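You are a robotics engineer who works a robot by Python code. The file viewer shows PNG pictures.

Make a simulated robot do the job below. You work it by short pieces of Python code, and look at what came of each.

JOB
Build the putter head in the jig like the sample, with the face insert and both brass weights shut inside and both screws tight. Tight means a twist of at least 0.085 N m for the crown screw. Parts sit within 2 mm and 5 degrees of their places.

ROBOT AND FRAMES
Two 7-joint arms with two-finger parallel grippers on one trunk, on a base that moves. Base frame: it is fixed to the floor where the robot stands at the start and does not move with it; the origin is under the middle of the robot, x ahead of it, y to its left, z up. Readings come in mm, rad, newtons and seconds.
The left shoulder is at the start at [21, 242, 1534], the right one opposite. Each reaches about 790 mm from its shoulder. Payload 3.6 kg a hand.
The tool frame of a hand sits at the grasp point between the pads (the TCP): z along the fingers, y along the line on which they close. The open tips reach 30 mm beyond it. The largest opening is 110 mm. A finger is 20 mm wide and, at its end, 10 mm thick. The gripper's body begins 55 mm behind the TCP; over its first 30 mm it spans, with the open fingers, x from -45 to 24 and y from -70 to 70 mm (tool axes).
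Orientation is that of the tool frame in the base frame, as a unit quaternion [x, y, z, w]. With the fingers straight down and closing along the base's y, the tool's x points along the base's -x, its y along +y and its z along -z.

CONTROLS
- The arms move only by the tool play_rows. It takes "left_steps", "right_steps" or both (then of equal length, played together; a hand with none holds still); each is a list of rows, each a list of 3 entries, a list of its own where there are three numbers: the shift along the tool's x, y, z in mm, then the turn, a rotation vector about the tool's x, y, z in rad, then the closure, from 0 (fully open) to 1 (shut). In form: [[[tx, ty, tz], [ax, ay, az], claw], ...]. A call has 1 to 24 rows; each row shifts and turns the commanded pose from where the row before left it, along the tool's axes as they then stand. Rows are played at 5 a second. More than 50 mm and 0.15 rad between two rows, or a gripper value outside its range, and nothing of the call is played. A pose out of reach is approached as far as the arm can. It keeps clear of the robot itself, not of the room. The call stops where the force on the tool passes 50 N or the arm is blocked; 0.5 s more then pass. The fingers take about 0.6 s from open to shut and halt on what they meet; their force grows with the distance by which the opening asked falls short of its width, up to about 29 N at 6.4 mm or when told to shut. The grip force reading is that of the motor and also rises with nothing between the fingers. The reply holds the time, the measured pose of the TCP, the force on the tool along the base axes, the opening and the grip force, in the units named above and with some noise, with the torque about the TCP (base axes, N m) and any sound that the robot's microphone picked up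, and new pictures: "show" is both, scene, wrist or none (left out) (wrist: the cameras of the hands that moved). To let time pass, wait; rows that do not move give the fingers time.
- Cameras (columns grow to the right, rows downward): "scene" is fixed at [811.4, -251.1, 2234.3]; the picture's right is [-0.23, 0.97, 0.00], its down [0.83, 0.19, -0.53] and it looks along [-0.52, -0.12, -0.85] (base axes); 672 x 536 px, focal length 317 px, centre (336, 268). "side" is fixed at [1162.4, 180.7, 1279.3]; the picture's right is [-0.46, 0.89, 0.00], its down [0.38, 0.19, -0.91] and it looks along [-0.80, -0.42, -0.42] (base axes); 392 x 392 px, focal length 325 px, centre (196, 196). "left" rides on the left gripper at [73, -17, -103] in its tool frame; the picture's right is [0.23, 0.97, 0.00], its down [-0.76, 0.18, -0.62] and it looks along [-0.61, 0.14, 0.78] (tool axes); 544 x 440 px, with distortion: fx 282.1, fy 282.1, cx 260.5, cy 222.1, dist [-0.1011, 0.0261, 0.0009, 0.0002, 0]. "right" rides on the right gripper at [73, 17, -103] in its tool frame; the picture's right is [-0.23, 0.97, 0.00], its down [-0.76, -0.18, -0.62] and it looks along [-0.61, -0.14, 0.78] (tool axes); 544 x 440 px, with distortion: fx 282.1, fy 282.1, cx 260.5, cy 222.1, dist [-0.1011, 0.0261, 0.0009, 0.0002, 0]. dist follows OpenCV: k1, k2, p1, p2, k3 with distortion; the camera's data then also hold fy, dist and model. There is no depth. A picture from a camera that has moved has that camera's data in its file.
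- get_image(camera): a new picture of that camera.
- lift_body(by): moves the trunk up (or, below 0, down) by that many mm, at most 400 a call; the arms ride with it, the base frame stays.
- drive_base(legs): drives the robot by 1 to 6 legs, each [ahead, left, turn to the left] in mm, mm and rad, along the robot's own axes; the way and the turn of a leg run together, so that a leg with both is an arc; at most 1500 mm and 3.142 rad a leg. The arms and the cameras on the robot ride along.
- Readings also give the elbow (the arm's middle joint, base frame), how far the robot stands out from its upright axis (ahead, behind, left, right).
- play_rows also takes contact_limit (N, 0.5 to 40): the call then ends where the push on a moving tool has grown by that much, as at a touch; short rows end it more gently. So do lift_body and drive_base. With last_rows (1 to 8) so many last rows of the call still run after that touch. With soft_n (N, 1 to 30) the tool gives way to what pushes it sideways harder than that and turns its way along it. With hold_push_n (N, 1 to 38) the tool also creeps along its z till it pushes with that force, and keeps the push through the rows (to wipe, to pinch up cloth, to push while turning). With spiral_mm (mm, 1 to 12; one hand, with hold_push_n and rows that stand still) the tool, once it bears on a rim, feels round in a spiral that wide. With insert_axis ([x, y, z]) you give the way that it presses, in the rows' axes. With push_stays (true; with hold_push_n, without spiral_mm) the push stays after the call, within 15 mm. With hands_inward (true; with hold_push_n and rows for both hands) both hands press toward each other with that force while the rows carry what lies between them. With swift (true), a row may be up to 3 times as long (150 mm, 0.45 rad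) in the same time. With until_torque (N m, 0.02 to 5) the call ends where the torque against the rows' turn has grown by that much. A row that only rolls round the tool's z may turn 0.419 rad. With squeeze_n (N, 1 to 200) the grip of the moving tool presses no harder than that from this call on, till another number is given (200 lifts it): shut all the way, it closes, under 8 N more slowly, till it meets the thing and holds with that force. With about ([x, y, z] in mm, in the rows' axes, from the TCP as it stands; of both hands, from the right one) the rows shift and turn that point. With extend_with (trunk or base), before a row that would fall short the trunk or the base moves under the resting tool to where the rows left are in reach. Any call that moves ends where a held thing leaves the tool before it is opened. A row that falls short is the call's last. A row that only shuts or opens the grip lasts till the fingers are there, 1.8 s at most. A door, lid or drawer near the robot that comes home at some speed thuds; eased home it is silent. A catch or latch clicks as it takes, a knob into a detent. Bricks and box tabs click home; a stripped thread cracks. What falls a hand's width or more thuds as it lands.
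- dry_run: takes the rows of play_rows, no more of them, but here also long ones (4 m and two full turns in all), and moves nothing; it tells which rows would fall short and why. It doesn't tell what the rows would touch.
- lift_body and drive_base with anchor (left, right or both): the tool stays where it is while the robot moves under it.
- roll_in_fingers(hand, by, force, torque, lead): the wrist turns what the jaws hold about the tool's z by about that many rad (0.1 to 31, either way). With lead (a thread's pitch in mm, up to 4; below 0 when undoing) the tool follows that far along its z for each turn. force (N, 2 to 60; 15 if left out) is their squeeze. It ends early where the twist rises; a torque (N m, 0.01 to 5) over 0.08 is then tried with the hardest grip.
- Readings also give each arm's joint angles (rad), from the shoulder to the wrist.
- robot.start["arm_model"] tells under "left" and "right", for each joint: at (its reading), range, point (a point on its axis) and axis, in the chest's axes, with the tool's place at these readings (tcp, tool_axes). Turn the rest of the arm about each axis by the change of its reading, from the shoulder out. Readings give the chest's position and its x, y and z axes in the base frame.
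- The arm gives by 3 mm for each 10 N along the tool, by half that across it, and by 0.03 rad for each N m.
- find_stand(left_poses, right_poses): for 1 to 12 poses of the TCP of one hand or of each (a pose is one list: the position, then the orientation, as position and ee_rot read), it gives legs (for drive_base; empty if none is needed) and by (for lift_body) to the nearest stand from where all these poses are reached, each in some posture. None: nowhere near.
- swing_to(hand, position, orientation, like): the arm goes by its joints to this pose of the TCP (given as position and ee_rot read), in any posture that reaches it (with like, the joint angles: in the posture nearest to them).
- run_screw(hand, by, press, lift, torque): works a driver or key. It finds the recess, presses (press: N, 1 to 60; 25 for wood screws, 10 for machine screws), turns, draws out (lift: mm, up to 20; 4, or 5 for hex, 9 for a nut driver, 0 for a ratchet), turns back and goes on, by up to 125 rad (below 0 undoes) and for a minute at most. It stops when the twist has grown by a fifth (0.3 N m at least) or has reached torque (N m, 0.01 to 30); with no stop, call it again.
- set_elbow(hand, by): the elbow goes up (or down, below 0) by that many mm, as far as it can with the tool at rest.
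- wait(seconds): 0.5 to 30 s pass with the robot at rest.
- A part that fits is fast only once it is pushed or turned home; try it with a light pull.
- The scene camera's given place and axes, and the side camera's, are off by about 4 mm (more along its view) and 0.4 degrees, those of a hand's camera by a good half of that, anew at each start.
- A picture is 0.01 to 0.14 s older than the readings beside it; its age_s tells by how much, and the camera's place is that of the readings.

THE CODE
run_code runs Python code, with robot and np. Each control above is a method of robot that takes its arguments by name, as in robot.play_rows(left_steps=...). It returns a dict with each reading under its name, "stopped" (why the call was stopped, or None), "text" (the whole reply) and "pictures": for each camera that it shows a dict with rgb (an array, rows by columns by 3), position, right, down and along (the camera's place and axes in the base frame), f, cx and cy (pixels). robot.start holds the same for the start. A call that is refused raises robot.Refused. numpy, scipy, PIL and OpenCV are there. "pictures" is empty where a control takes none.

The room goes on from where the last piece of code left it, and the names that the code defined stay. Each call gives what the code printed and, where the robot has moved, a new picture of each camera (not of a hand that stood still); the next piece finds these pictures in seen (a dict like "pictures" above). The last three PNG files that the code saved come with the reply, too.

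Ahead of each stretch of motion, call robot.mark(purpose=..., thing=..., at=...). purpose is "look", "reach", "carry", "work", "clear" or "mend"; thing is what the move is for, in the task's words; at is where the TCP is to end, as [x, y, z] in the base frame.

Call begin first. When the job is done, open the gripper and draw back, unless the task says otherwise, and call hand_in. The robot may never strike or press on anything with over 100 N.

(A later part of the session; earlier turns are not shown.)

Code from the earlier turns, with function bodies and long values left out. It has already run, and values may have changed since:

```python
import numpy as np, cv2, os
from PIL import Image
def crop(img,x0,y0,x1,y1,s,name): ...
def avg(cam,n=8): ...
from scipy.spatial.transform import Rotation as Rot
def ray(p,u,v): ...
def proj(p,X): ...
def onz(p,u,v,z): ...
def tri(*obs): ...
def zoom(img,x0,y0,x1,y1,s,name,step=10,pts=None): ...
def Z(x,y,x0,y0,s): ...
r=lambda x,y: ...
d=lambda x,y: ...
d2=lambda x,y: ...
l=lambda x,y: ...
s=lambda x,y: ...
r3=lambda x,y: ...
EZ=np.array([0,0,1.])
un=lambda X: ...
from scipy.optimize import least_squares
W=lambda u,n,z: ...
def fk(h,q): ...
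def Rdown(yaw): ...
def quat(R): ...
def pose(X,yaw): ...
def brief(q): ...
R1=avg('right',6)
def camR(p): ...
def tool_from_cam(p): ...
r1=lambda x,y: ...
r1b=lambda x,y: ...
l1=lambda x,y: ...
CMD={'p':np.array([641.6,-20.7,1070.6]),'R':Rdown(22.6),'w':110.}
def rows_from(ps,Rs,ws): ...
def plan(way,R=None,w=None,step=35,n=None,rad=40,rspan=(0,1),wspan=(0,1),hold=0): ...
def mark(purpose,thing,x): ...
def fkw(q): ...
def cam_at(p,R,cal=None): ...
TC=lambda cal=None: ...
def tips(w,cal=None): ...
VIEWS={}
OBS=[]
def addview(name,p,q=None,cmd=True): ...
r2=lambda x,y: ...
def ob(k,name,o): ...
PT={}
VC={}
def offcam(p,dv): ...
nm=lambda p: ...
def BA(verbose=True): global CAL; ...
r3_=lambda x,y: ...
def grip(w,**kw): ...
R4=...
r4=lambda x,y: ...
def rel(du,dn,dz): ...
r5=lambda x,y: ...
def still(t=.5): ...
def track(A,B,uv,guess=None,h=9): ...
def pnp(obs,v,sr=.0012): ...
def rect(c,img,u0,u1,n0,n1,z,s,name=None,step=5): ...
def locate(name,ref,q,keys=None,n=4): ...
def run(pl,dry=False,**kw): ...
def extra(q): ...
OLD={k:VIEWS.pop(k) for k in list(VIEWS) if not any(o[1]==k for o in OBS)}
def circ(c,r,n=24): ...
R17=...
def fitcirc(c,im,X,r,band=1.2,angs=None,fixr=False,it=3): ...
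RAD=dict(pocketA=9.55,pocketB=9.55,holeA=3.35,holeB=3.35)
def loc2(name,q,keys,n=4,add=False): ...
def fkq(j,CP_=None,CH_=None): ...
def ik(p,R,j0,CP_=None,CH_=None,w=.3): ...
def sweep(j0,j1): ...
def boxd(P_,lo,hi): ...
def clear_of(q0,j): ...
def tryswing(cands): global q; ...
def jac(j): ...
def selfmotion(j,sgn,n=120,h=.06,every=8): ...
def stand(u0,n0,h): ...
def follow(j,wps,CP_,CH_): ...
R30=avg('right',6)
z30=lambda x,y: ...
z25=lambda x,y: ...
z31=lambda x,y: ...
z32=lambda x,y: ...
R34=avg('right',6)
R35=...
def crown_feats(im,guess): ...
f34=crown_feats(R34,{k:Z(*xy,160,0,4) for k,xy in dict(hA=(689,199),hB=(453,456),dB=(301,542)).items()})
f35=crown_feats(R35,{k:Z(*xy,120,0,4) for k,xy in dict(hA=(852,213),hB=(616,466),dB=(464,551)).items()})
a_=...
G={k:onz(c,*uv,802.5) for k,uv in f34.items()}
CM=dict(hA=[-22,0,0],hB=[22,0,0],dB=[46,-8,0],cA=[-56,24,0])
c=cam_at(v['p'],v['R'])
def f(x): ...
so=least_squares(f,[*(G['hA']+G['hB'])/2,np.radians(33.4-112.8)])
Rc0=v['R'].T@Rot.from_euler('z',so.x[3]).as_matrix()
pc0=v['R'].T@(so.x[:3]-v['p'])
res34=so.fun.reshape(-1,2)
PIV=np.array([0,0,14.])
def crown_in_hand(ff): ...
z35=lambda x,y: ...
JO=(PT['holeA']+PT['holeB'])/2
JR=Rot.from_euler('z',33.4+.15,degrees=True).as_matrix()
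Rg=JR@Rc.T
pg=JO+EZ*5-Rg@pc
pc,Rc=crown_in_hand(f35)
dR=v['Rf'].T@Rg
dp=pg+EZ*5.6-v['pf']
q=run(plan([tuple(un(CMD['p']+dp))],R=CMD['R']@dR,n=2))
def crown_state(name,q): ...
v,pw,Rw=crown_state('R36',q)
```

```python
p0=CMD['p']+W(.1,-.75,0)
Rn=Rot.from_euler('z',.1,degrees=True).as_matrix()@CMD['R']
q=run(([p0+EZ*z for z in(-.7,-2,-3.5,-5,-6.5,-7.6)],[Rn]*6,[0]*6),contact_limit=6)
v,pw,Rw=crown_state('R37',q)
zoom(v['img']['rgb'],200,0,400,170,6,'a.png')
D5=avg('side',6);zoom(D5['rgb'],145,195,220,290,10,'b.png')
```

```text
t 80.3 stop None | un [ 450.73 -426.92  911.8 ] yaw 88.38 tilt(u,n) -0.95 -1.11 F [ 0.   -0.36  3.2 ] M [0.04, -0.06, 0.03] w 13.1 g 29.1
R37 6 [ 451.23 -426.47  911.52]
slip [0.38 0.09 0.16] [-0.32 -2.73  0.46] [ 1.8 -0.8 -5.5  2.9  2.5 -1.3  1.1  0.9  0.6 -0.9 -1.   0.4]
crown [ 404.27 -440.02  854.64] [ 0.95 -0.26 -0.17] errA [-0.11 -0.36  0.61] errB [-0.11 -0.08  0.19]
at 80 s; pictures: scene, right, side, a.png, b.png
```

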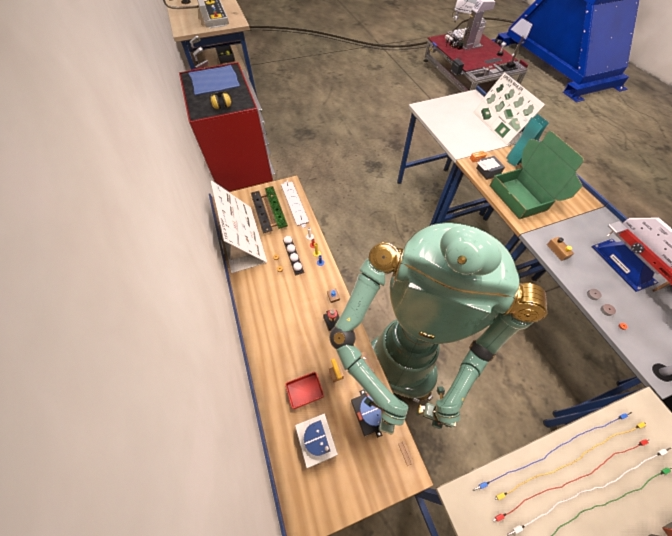

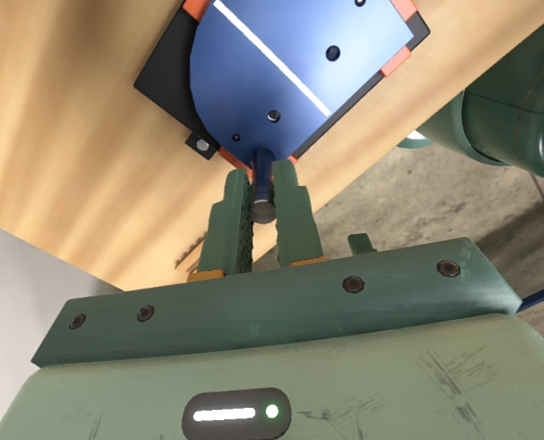

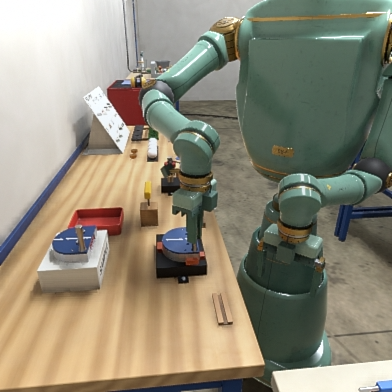

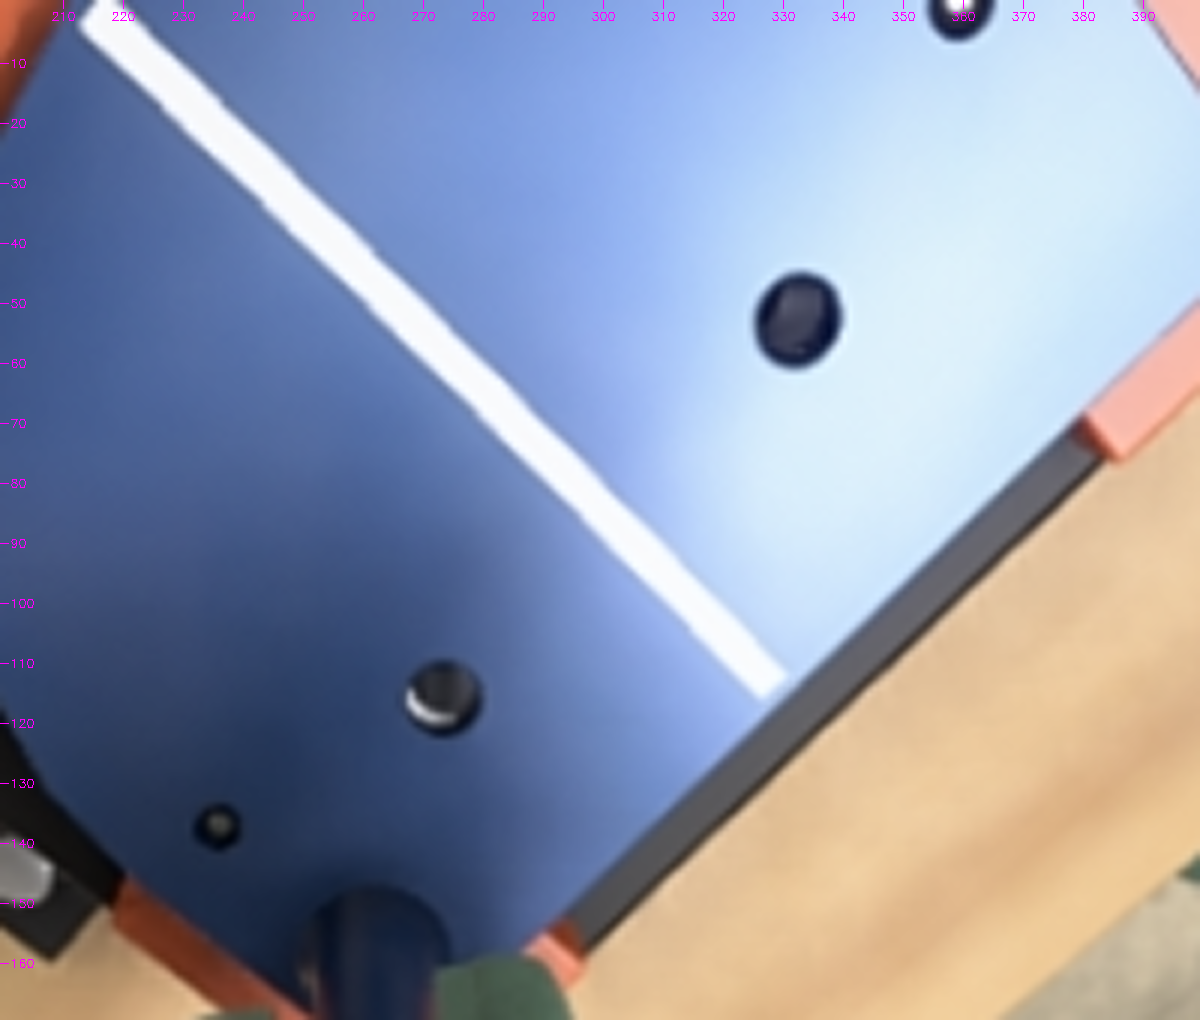

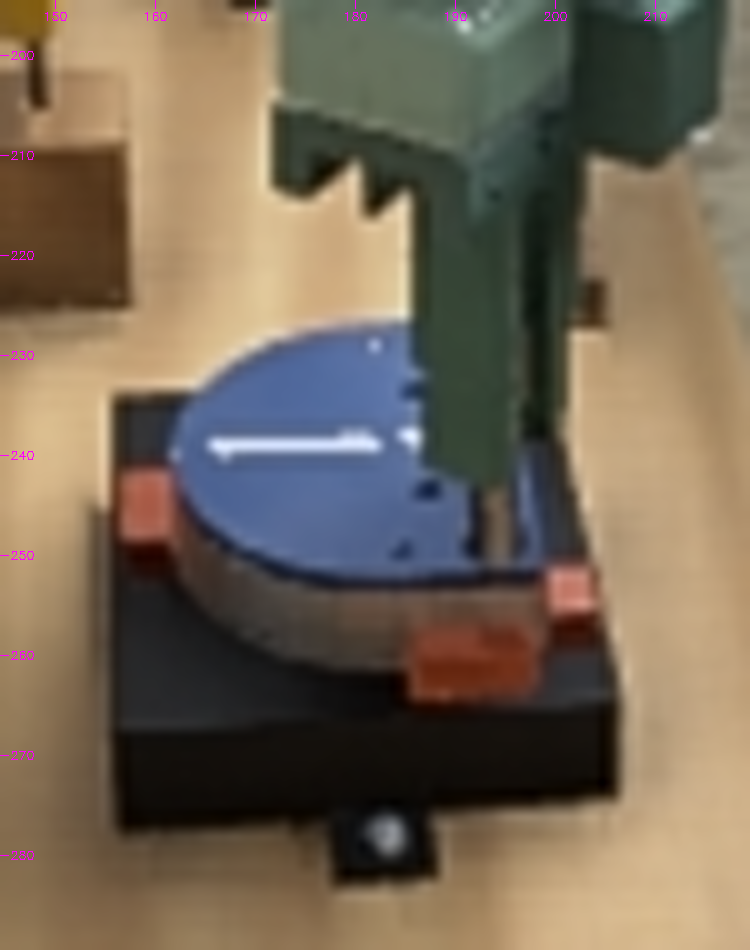

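```python
mark('clear','crown',(451,-426.5,955))
q=run(([CMD['p']+EZ*.7]*2,[CMD['R']]*2,[24,24]))
R38=avg('right',4)
CMD['p']=np.array(q['right_position'])*.5+tool_from_cam(R38)[0]*.5
tgt=(236.5,-396.2,880)
pl=plan([(451,-426.5,965),(250,-398,915),tgt],R=90,w=22,rad=45,rspan=(.2,.9),wspan=(.5,.6));run(pl,dry=True)
mark('reach','crown screw',tgt)
q=run(pl);print(q['right_joint angles'])
R39=avg('right',8);addview('R39',R39,q,False)
c=cam_at(VIEWS['R39']['p'],VIEWS['R39']['R'])
zoom(R39['rgb'],200,50,360,210,7,'a.png',pts=proj(c,[PT['screw1'],PT['screw2']]))
zoom(R38['rgb'],200,0,430,170,5,'b.png')
```

```text
t 82.3 stop None | un [ 452.06 -428.52  911.1 ] yaw 88.30 tilt(u,n) -1.22 -0.93 F [-0.03 -0.22  0.3 ] M [0.01, -0.02, -0.04] w 24.1 g 0.1
11 every row is in reach
t 85.0 stop None | un [ 235.81 -395.89  881.7 ] yaw 89.84 tilt(u,n) -0.29 -0.29 F [-0.08 -1.03 -0.4 ] M [0.01, -0.01, 0.0] w 20.8 g 0.1
[0.929, 0.822, -1.587, 2.15, 1.377, -1.691, 0.209]
at 85 s; pictures: scene, right, side, a.png, b.png
```

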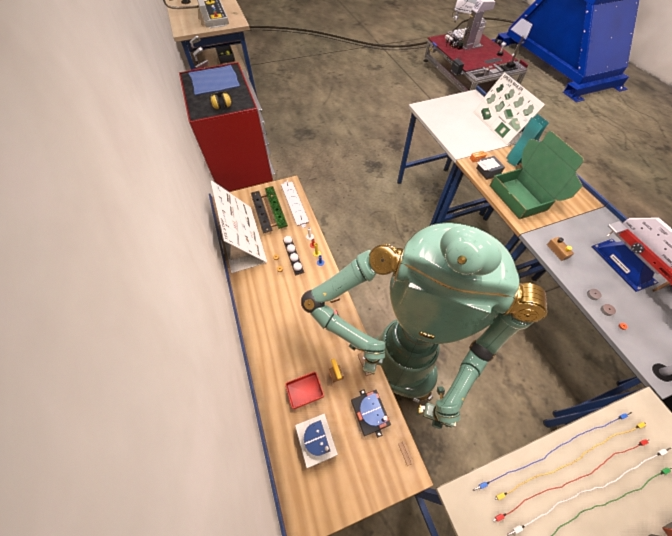

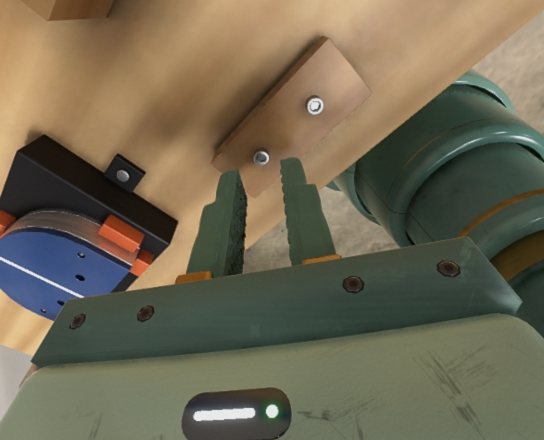

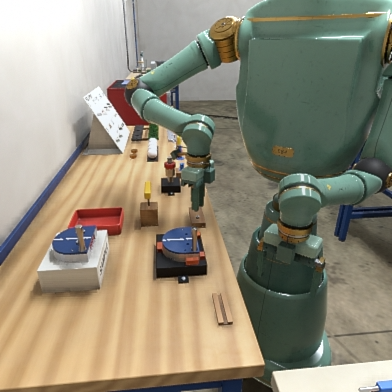

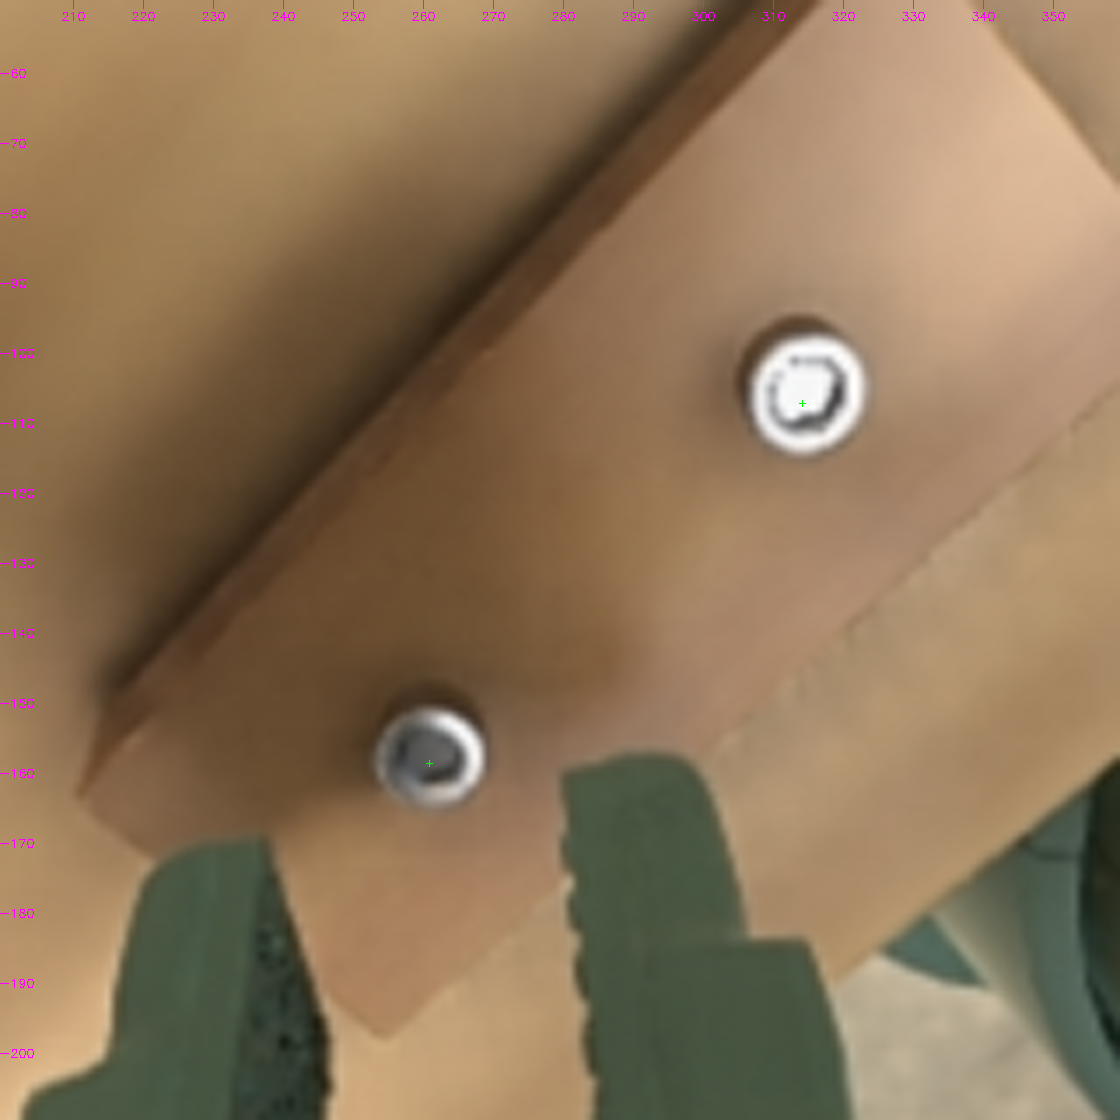

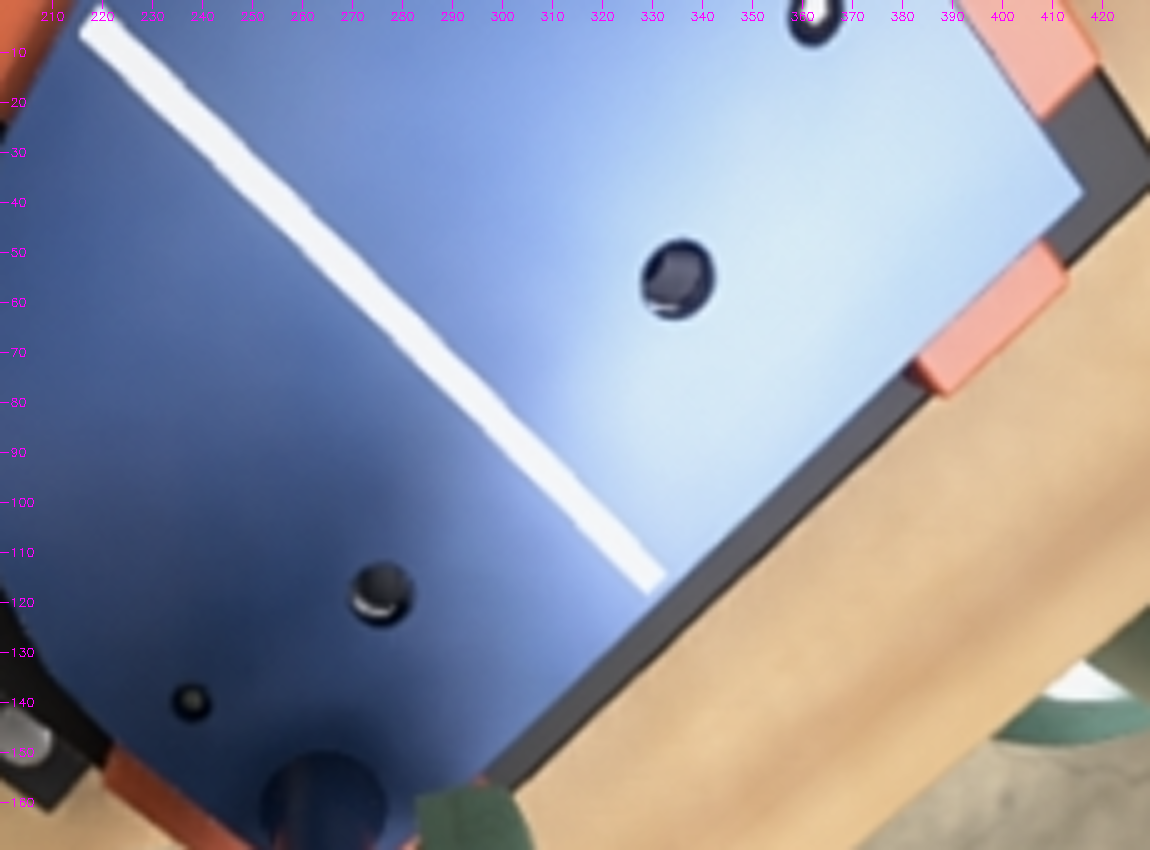

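```python
z39=lambda x,y:Z(x,y,200,50,7)
ob('screw1','R39',z39(808,393));ob('screw2','R39',z39(431,756));ob('jigbolt','R39',(122.3,175.8))
ob('blk1','R39',z39(76,798));ob('blk1','R31',z31(681,725));ob('blk1','R25',z25(220,562))
ob('blk2','R39',z39(384,1040));ob('blk2','R31',z31(750,851));ob('blk2','R25',z25(75,533))
BA(['screw1','screw2','blk1','blk2','R39'])
c=VC['R39']
for k in['screw1','screw2']:X,r_,e=fitcirc(c,R39,PT[k],5,1);print(un(X),r_,e)
print(un(VIEWS['R39']['pf']))
zoom(R39['rgb'],0,130,200,330,5,'a.png',pts=proj(c,[PT['jigbolt'],PT['jigA'],PT['holeA']+EZ*4.5,PT['holeB']+EZ*4.5]))
```

```text
cal [ 2.71 -0.43 -0.96] [ 0.   -0.    0.05] sd [0.29 0.22 0.56] [0.07 0.07 0.06] pad [ 9.83  0.97 30.02] rms 0.56 max 2.8
blk1 [ 264.15 -416.17  816.28] [0.28 0.33 0.79]
blk2 [ 264.28 -376.69  816.23] [0.29 0.4  0.82]
screw1 [ 192.13 -396.38  822.  ] [0.3  0.31 0.79]
screw2 [ 236.29 -396.4   822.08] [0.29 0.31 0.77]
R39 [ 0.44  0.17 -0.27] [ 0.    0.01 -0.02]
[ 192.08 -396.4   822.  ] 4.553057784300395 0.050247716310956925
[ 236.43 -396.6   822.08] 4.725185338019735 0.08401434202806701
[ 235.78 -395.91  880.83]
at 85 s; pictures: a.png
```

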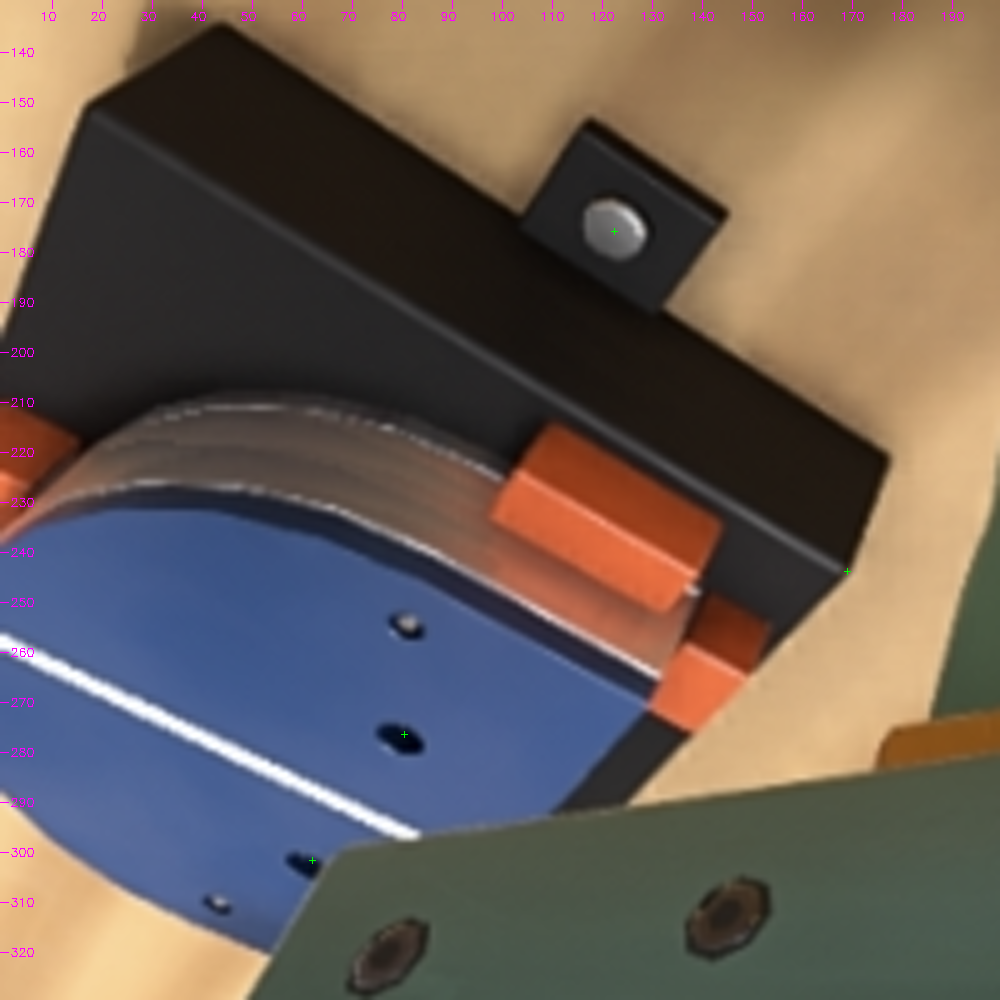

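```python
v=VIEWS['R39'];CMD['p']=v['pf'].copy();CMD['R']=v['Rf'].copy()
tgt=(236.4,-396.5,848.2)
mark('reach','crown screw',tgt)
q=run(plan([tgt],R=90,n=4))
R40=avg('right',6);addview('R40',R40,q,False);c=cam_at(VIEWS['R40']['p'],VIEWS['R40']['R'])
for k in['screw1','screw2']:
    X,r_,e=fitcirc(c,R40,PT[k],4.7,1.3);print(un(X),r_,e);ob(k,'R40',proj(c,X)[0])
for k in ['jigbolt','blk1']:
    uv=[o[2] for o in OBS if o[:2]==(k,'R39')][0];t_,cc=track(R39,R40,uv,proj(c,PT[k])[0]);print(k,cc)
    if cc>.85:ob(k,'R40',t_)
BA(['screw1','screw2','R40']);v=VIEWS['R40'];print(un(v['pf']),'screw in tool',v['Rf'].T@(PT['screw2']-v['pf']))
zoom(R40['rgb'],220,140,310,220,10,'a.png',pts=proj(TC(),[0,0,26]))
```

```text
t 86.1 stop None | un [ 235.71 -396.42  848.2 ] yaw 90.32 tilt(u,n) -0.02 0.11 F [ 0.09 -0.42  2.9 ] M [-0.04, -0.12, -0.01] w 21.0 g 0.8
[ 191.36 -396.23  822.  ] 4.478907807988258 0.059955981914607825
[ 235.87 -396.25  822.08] 4.869044812622229 0.10250751420187454
jigbolt 0.9535097970211887
blk1 0.9520296496076409
cal [ 2.73 -0.43 -1.01] [-0.   -0.    0.05] sd [0.29 0.22 0.56] [0.07 0.07 0.05] pad [ 9.83  0.98 30.02] rms 0.6 max 2.8
screw1 [ 191.96 -396.37  821.78] [0.28 0.29 0.77]
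screw2 [ 236.33 -396.47  822.04] [0.26 0.29 0.74]
R40 [ 0.47 -0.49  0.23] [-0.01 -0.02 -0.04]
[ 235.68 -396.22  847.43] screw in tool [-0.13 -0.75 25.39]
at 86 s; pictures: scene, right, side, a.png
```

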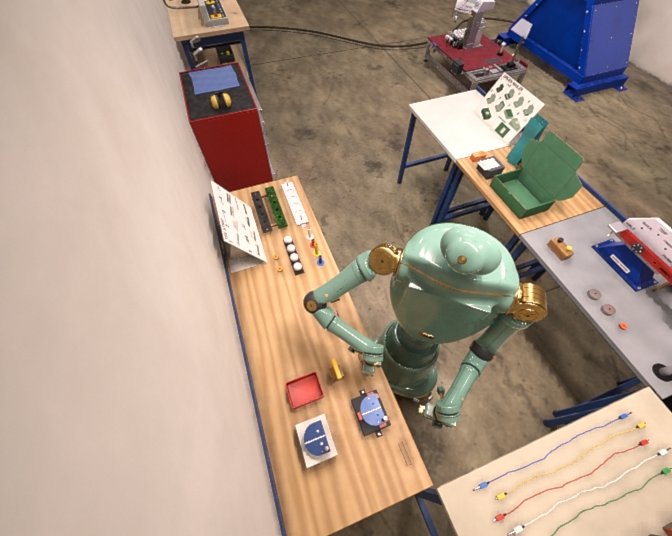

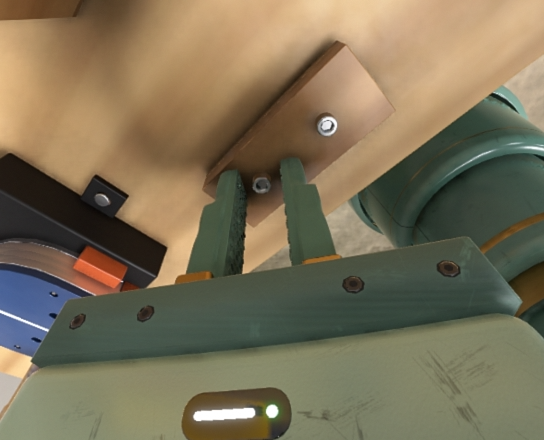

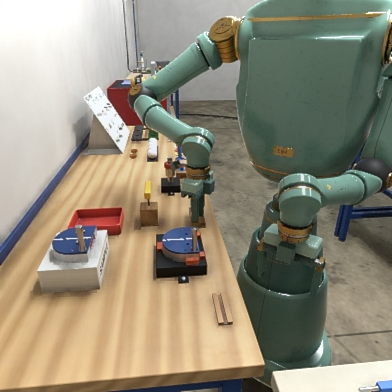

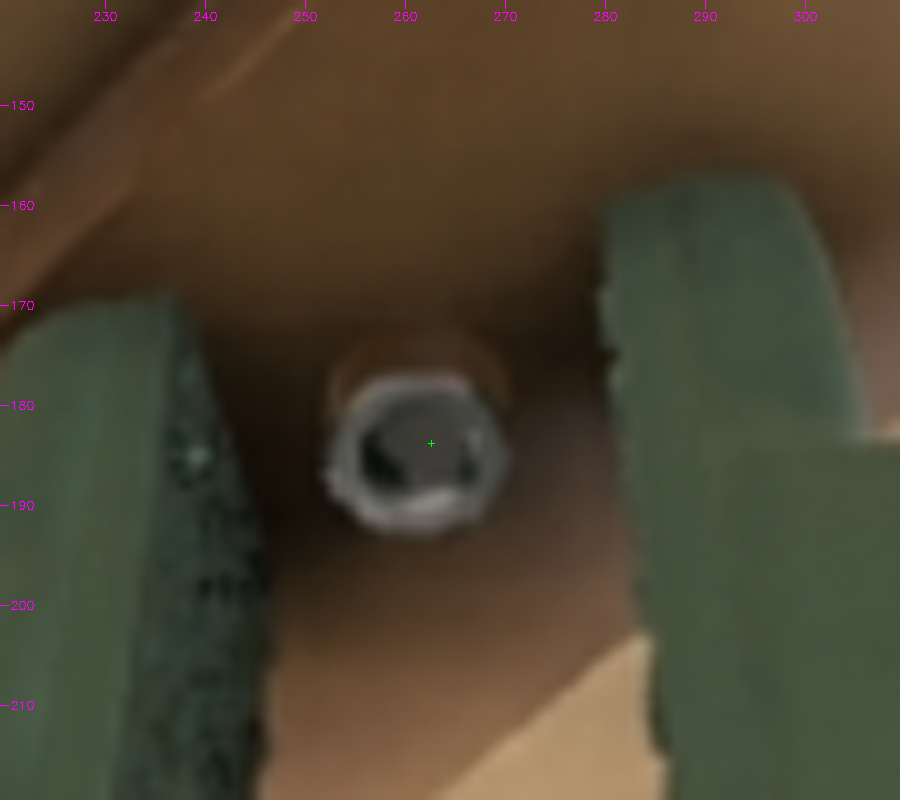

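```python
p1=CMD['p']+EZ*1.3+CMD['R']@[0,-.5,0]
q=run(([p1,p1],[CMD['R']]*2,[16,0]),squeeze_n=20)
R41=avg('right',4);z41=(q['right_position'][2]+tool_from_cam(R41)[0][2])/2;print(z41)
zoom(R41['rgb'],220,140,310,220,8,'b.png',pts=proj(TC(),[0,0,26]))
if 6<q['right_width']<11:
    tgt=(382.1,-440.2,910)
    mark('carry','crown screw',tgt)
    x=un(CMD['p'])
    q=run(plan([(x[0],x[1],925),(382.1,-440.2,925),tgt],rad=40,step=26));print(q['right_joint angles'])
    R42=avg('right',8);addview('R42',R42,q,False);c=cam_at(VIEWS['R42']['p'],VIEWS['R42']['R'])
    zoom(R42['rgb'],180,110,350,230,7,'a.png',pts=proj(c,[JO+JR@[x,y,5] for x,y in [(-22,0),(22,0),(-46,-8),(-56,24)]]))
    D6=avg('side',6);zoom(D6['rgb'],160,200,215,250,14,'c.png')
```

```text
t 87.1 stop None | un [ 235.63 -397.45  848.4 ] yaw 90.32 tilt(u,n) 0.00 0.00 F [-0.67  0.08  0.  ] M [-0.02, -0.03, -0.01] w 9.3 g 18.3
847.546378970751
t 89.8 stop None | un [ 383.69 -438.3   908.7 ] yaw 90.32 tilt(u,n) 0.00 0.00 F [ 0.2  -0.61  0.4 ] M [0.03, 0.03, 0.02] w 9.3 g 18.8
[1.114, 0.499, -1.478, 1.646, 1.634, -1.738, -0.016]
at 90 s; pictures: scene, right, side, b.png, a.png, c.png
```

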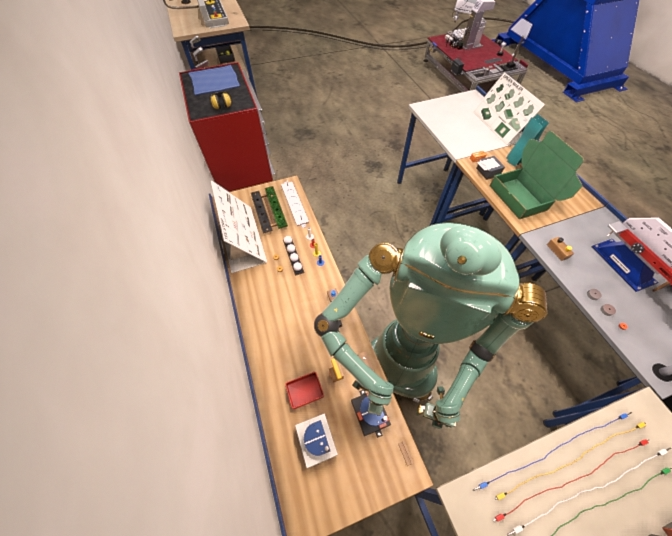

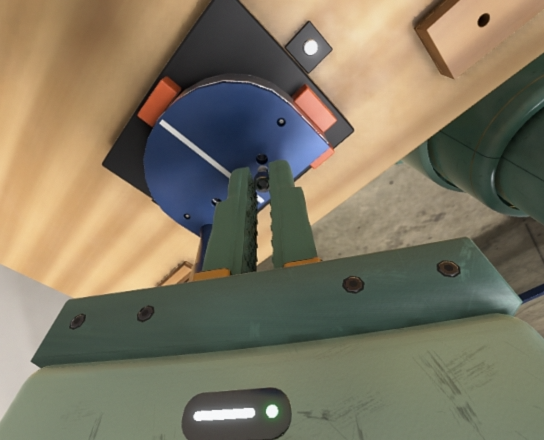

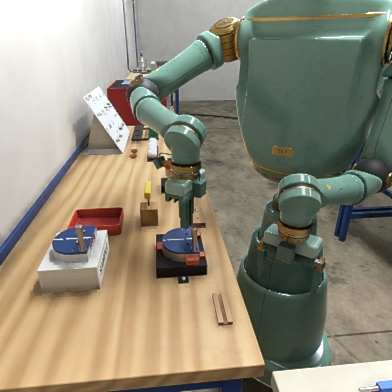

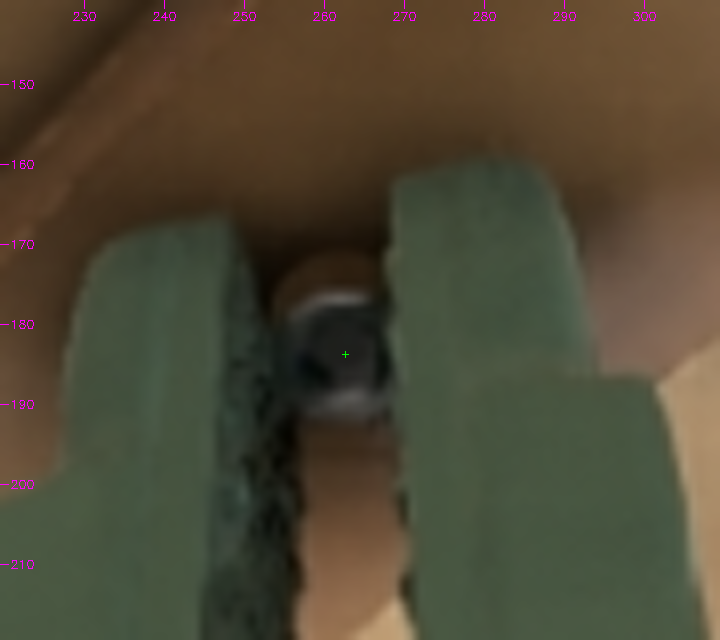

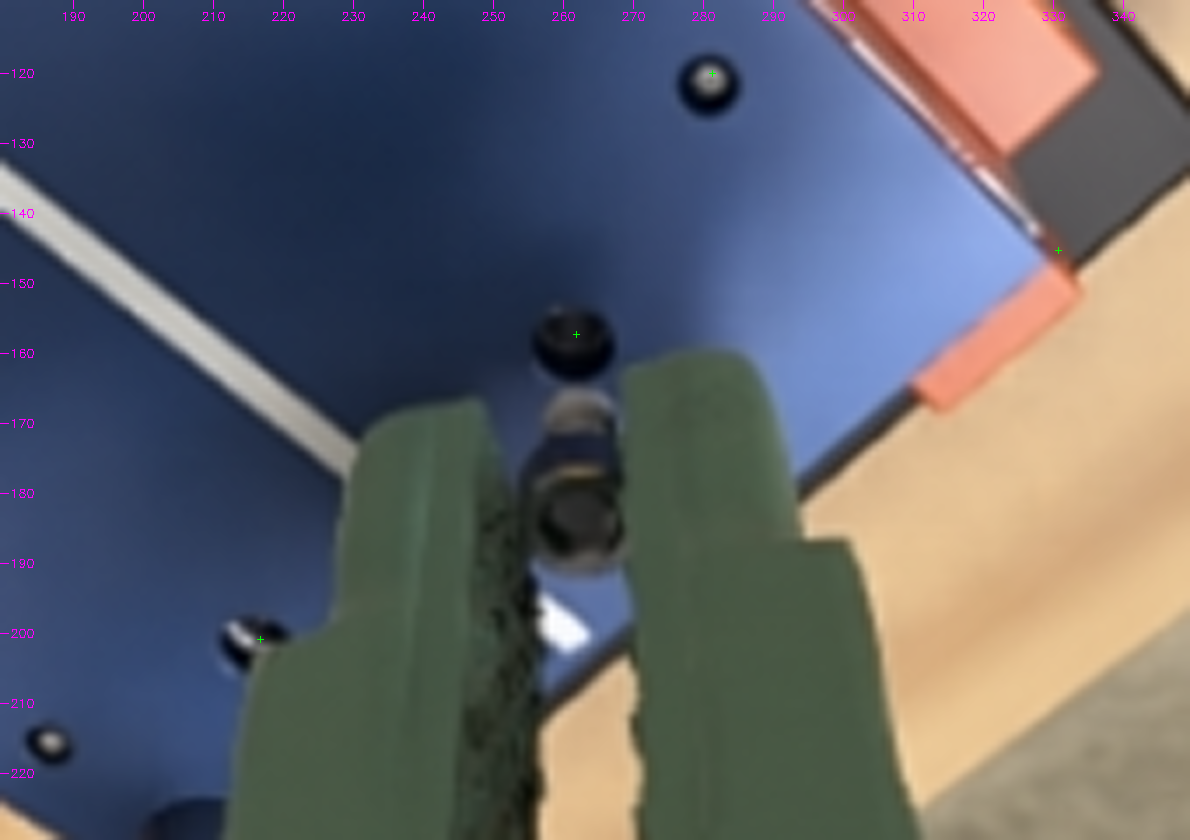

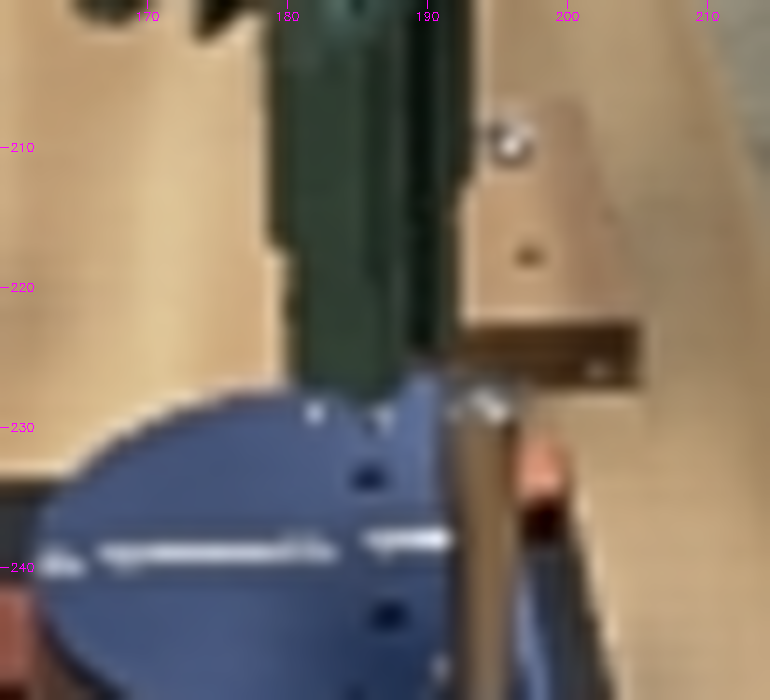

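```python
for k,x in dict(chA=(-22,0),chB=(22,0),cdA=(-46,-8),cdB=(46,-8)).items():PT[k]=JO+JR@[*x,5]
RAD.update(chA=3.6,chB=3.6,cdA=2.4,cdB=2.4)
for k in ['chA','cdA','cdB']:
    X,r_,e=fitcirc(c,R42,PT[k]+W(.6,.3,0),RAD[k],.8);print(k,un(X),r_,e);ob(k,'R42',proj(c,X)[0])
ob('jigbolt','R42',(310.4,47));ob('jigfar','R42',(102,164.5));ob('jigA','R42',(354.6,129.8));ob('blk1','R42',(425.2,27));ob('blk2','R42',(453.3,78.5))
OBS[:]=[o for o in OBS if not(o[1]=='R42' and o[0] in('blk1',))]
z39b=lambda x,y:Z(x,y,0,130,5)
ob('chA','R39',z39b(400,738));ob('cdA','R39',z39b(406,626));ob('cdB','R39',z39b(217,906))
BA(['chA','cdA','cdB','R42','holeA']);v=VIEWS['R42']
Xh,r_,e=fitcirc(TC(),R41,[0,0,26.0],4.9,.8,angs=np.r_[np.arange(130,230,5)],fixr=True);print('head',Xh,e)
for z in (41,42,43,44,45):print(z,fitcirc(TC(),R42,[0,0,z],2.9,1,angs=np.arange(-60,65,5),fixr=True))
print('hole in tool',v['Rf'].T@(PT['chA']-v['pf']),un(v['pf']))
```

```text
chA [ 383.03 -439.49  854.9 ] 3.4559799249091494 0.06427682608220064
cdA [ 358.98 -447.83  854.9 ] 2.531433613015052 0.04819919525486527
cdB [ 450.83 -447.6   854.9 ] 2.5042174013714606 0.0961617755680848
cal [ 2.76 -0.43 -1.06] [-0.01  0.    0.06] sd [0.28 0.21 0.56] [0.06 0.07 0.05] pad [ 9.84  0.99 30.03] rms 0.6 max 2.8
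cdA [ 358.69 -448.31  854.99] [0.29 0.32 0.78]
cdB [ 450.42 -448.26  855.3 ] [0.63 0.63 1.  ]
chA [ 382.72 -440.15  855.09] [0.34 0.4  0.83]
holeA [ 382.08 -440.16  850.04] [0.19 0.17 0.63]
R42 [-0.24 -0.52  0.17] [-0.01  0.01 -0.13]
head [ 0.44 -1.43 26.  ] 0.10997252305331795
41 (array([ 0.85,  0.24, 41.  ]), 2.9, 0.07773242330716945)
42 (array([ 0.37,  0.13, 42.  ]), 2.9, 0.09174508389619263)
43 (array([-0.12,  0.03, 43.  ]), 2.9, 0.09885800935450106)
44 (array([-0.62, -0.09, 44.  ]), 2.9, 0.07918071541403293)
45 (array([-1.11, -0.18, 45.  ]), 2.9, 0.061555649055213824)
hole in tool [ 1.36 -0.16 53.47] [ 383.47 -438.91  908.55]
at 90 s; pictures: none, as the robot has not moved
```

```python
TIP=np.array([-.1,0,43.6]);goal=W(382.45,-440.15,855.1);RAD.update(chA=3.5,chB=3.5,cdA=2.5,cdB=2.5)
e=un(goal-v['pf']-v['Rf']@TIP);print(e)
mark('carry','crown screw',(382.4,-440.2,892))
q=run(plan([rel(e[0],e[1],e[2]+2.5)],n=2))
v=locate('R43','R42',q,keys=['cdA','cdB','jigbolt','jigfar','jigA']);OLD['R43']=VIEWS.pop('R43')
e=un(goal-v['pf']-v['Rf']@TIP);print('err',e)
zoom(v['img']['rgb'],235,140,295,200,10,'b.png',pts=proj(VC['R43'],circ(PT['chA'],3.5,8)))
p0=CMD['p']+W(e[0],e[1],0)
zs=[e[2]+1.2,e[2]-.5,e[2]-2.5,e[2]-4.5,e[2]-6.5,e[2]-8.5,e[2]-10]
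q=run(([p0+EZ*z for z in zs],[CMD['R']]*len(zs),[0]*len(zs)),contact_limit=3)
v=locate('R44','R42',q,keys=['cdA','cdB','jigbolt','jigfar','jigA']);OLD['R44']=VIEWS.pop('R44')
print('err',un(goal-v['pf']-v['Rf']@TIP))
zoom(v['img']['rgb'],235,140,295,200,10,'a.png',pts=proj(VC['R44'],circ(PT['chA'],3.5,8)))
```

```text
[-0.95 -1.31 -9.85]
t 90.6 stop None | un [ 381.96 -441.11  901.7 ] yaw 90.32 tilt(u,n) -0.02 0.11 F [ 0.08  0.67 -0.3 ] M [-0.01, -0.01, -0.01] w 9.3 g 18.7
R43 5 [ 382.13 -440.32  901.62]
err [ 0.32 -0.01 -2.92]
t 92.8 stop stopped in row 7 (right hand): the force on the tool changed by as much as was asked; the commanded pose now lies on the row's line, as far along as the tool got | un [ 381.82 -441.86  891.2 ] yaw 90.32 tilt(u,n) -0.02 0.11 F [-1.89  0.77  0.5 ] M [0.01, 0.04, 0.0] w 9.2 g 18.4
    stopped in row 7 (right hand): the force on the tool changed by as much as was asked; the commanded pose now lies on the row's line, as far along as the tool got
R44 4 [ 381.88 -441.02  890.11]
err [0.51 0.65 8.59]
at 93 s; pictures: scene, right, side, b.png, a.png
```

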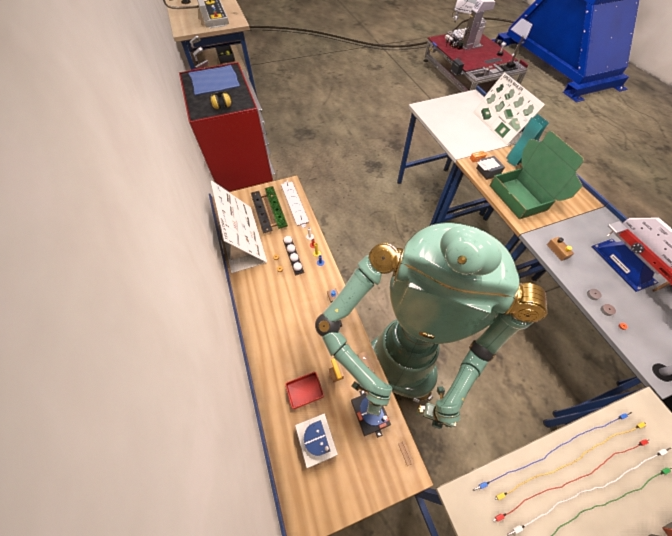

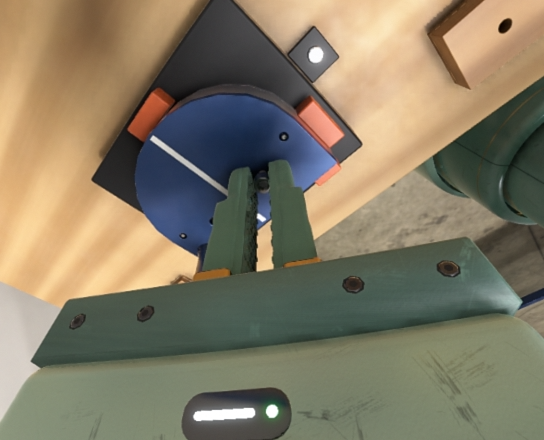

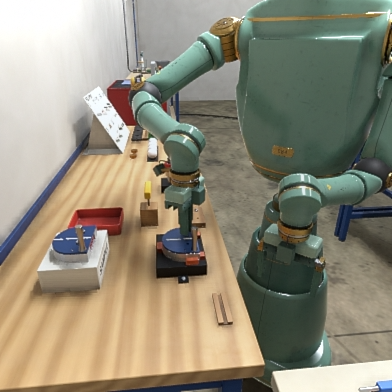

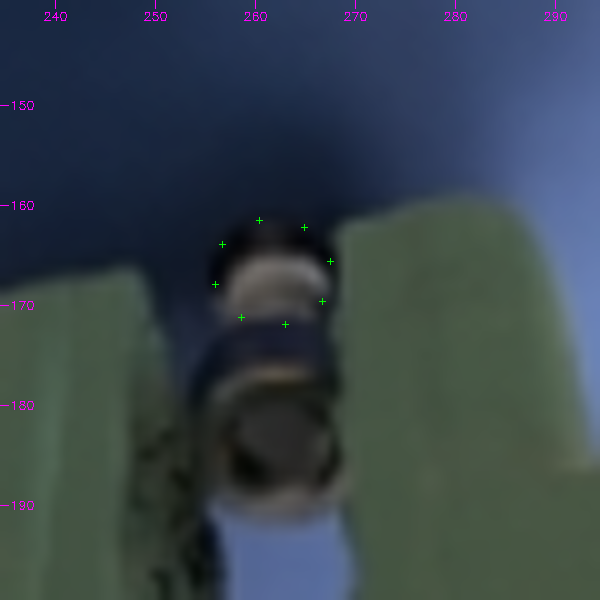

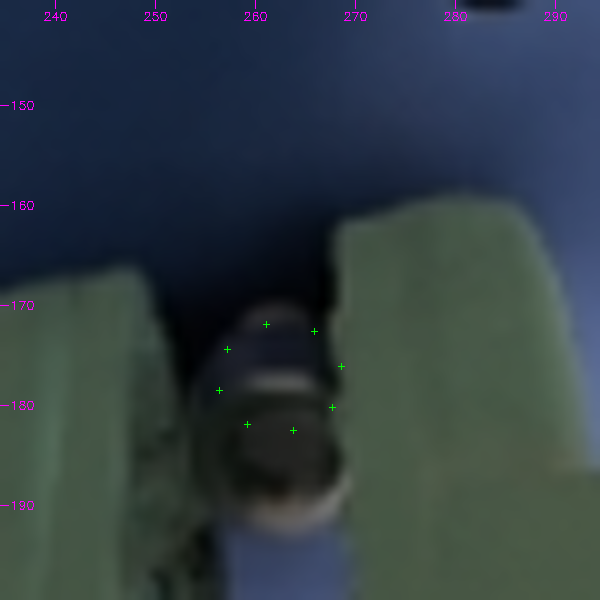

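```python
mark('work','crown screw',(382.3,-440.3,889))
CMD['p']=v['pf'].copy()
q=run(plan([rel(.2,.65,-.2)],n=1))
q=robot.roll_in_fingers(hand='right',by=6.3,force=15,lead=1.0);brief(q);extra(q);print(q['right_joint angles'])
R45=avg('right',6);addview('R45',R45,q,False);c=cam_at(VIEWS['R45']['p'],VIEWS['R45']['R'])
zoom(R45['rgb'],180,110,350,230,7,'a.png',pts=proj(c,[PT[k] for k in ['chA','chB','cdA','cdB']]+[PT['chA']+EZ*9.4]))
```

```text
t 93.3 stop None | un [ 381.88 -441.78  891.2 ] yaw 90.32 tilt(u,n) -0.14 0.09 F [-1.24 -0.98  0.9 ] M [0.0, 0.02, -0.02] w 9.2 g 17.9
t 109.1 stop None | un [ 381.51 -440.7   889.  ] yaw 88.54 tilt(u,n) -0.04 0.23 F [-0.2   0.25  1.2 ] M [-0.01, -0.01, 0.0] w 16.8 g 0.1
    right_mean force: [0.2, 0.22, -0.74]
    fingers rolled: 6.301
    strokes: 4
[1.082, 0.489, -1.487, 1.604, 1.588, -1.688, -0.028]
at 109 s; pictures: scene, right, side, a.png
```

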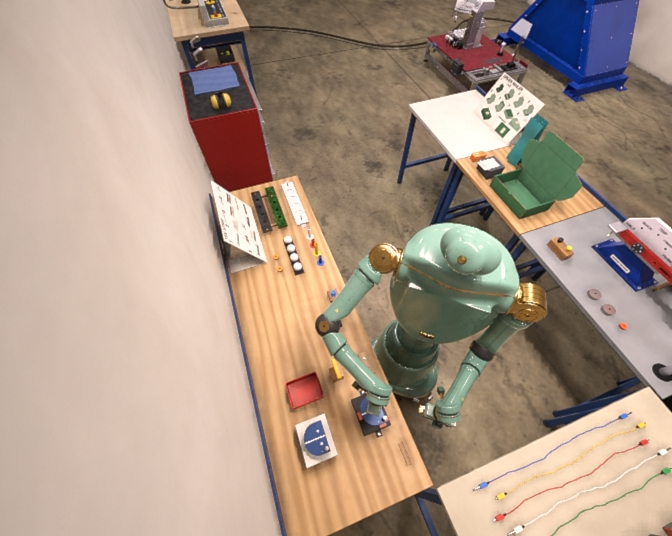

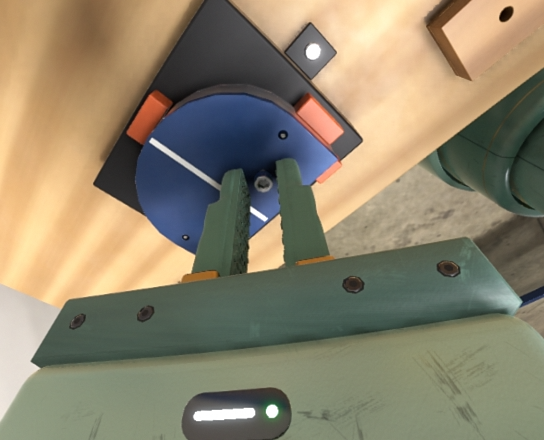

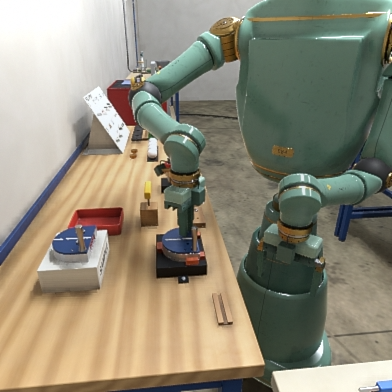

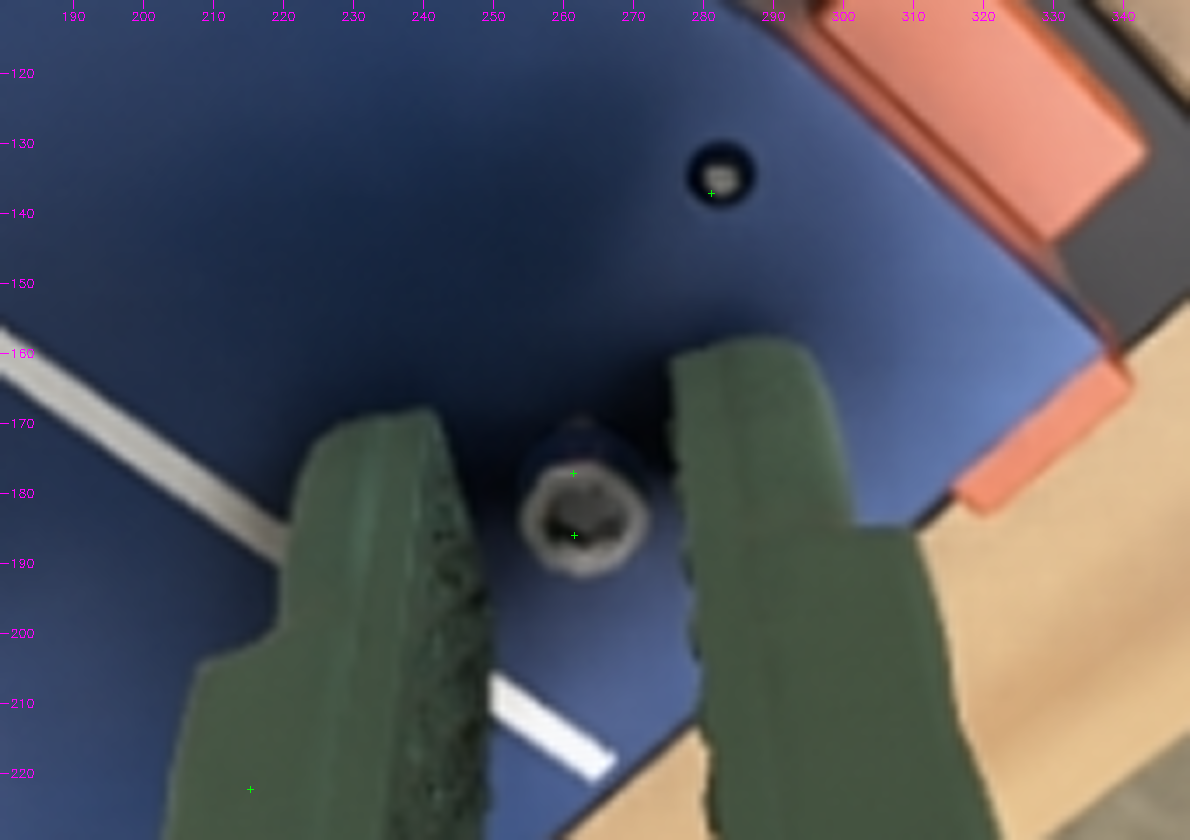

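```python
v=locate('R45','R42',q,keys=['cdA','cdB','jigbolt','jigfar','jigA','blk2'],n=8);OLD['R45']=VIEWS.pop('R45');c=VC['R45'];R45=v['img']
for k in ['cdA','cdB']:
    X,r_,e=fitcirc(c,R45,PT[k],RAD[k],.8);print(k,un(X),r_,e)
for z in (861,862,863,864,865):
    X,r_,e=fitcirc(c,R45,onz(c,263,183.5,z),4.9,.8);print(z,un(X),r_,e)
D7=avg('side',8);zoom(D7['rgb'],160,200,215,250,14,'b.png')
zoom(R45['rgb'],235,150,295,205,14,'a.png',pts=proj(c,[W(382.2,-440.15,z) for z in (855,861,864.4)]))
```

```text
R45 5 [ 382.54 -440.51  889.4 ]
cdA [ 357.91 -448.94  854.99] 2.514837376303233 0.03938434444535743
cdB [ 450.02 -448.19  855.3 ] 2.4860759890108723 0.04733537180380587
861 [ 383.55 -439.32  861.  ] 4.861288967863869 0.10094285888371335
862 [ 383.1  -439.73  862.  ] 4.832018184273093 0.09870277778284287
863 [ 382.67 -440.14  863.  ] 4.786000120615236 0.09891359932625043
864 [ 382.23 -440.56  864.  ] 4.756535725069741 0.09860671372828778
865 [ 381.79 -440.97  865.  ] 4.721373441073727 0.09942575690243816
at 109 s; pictures: b.png, a.png
```

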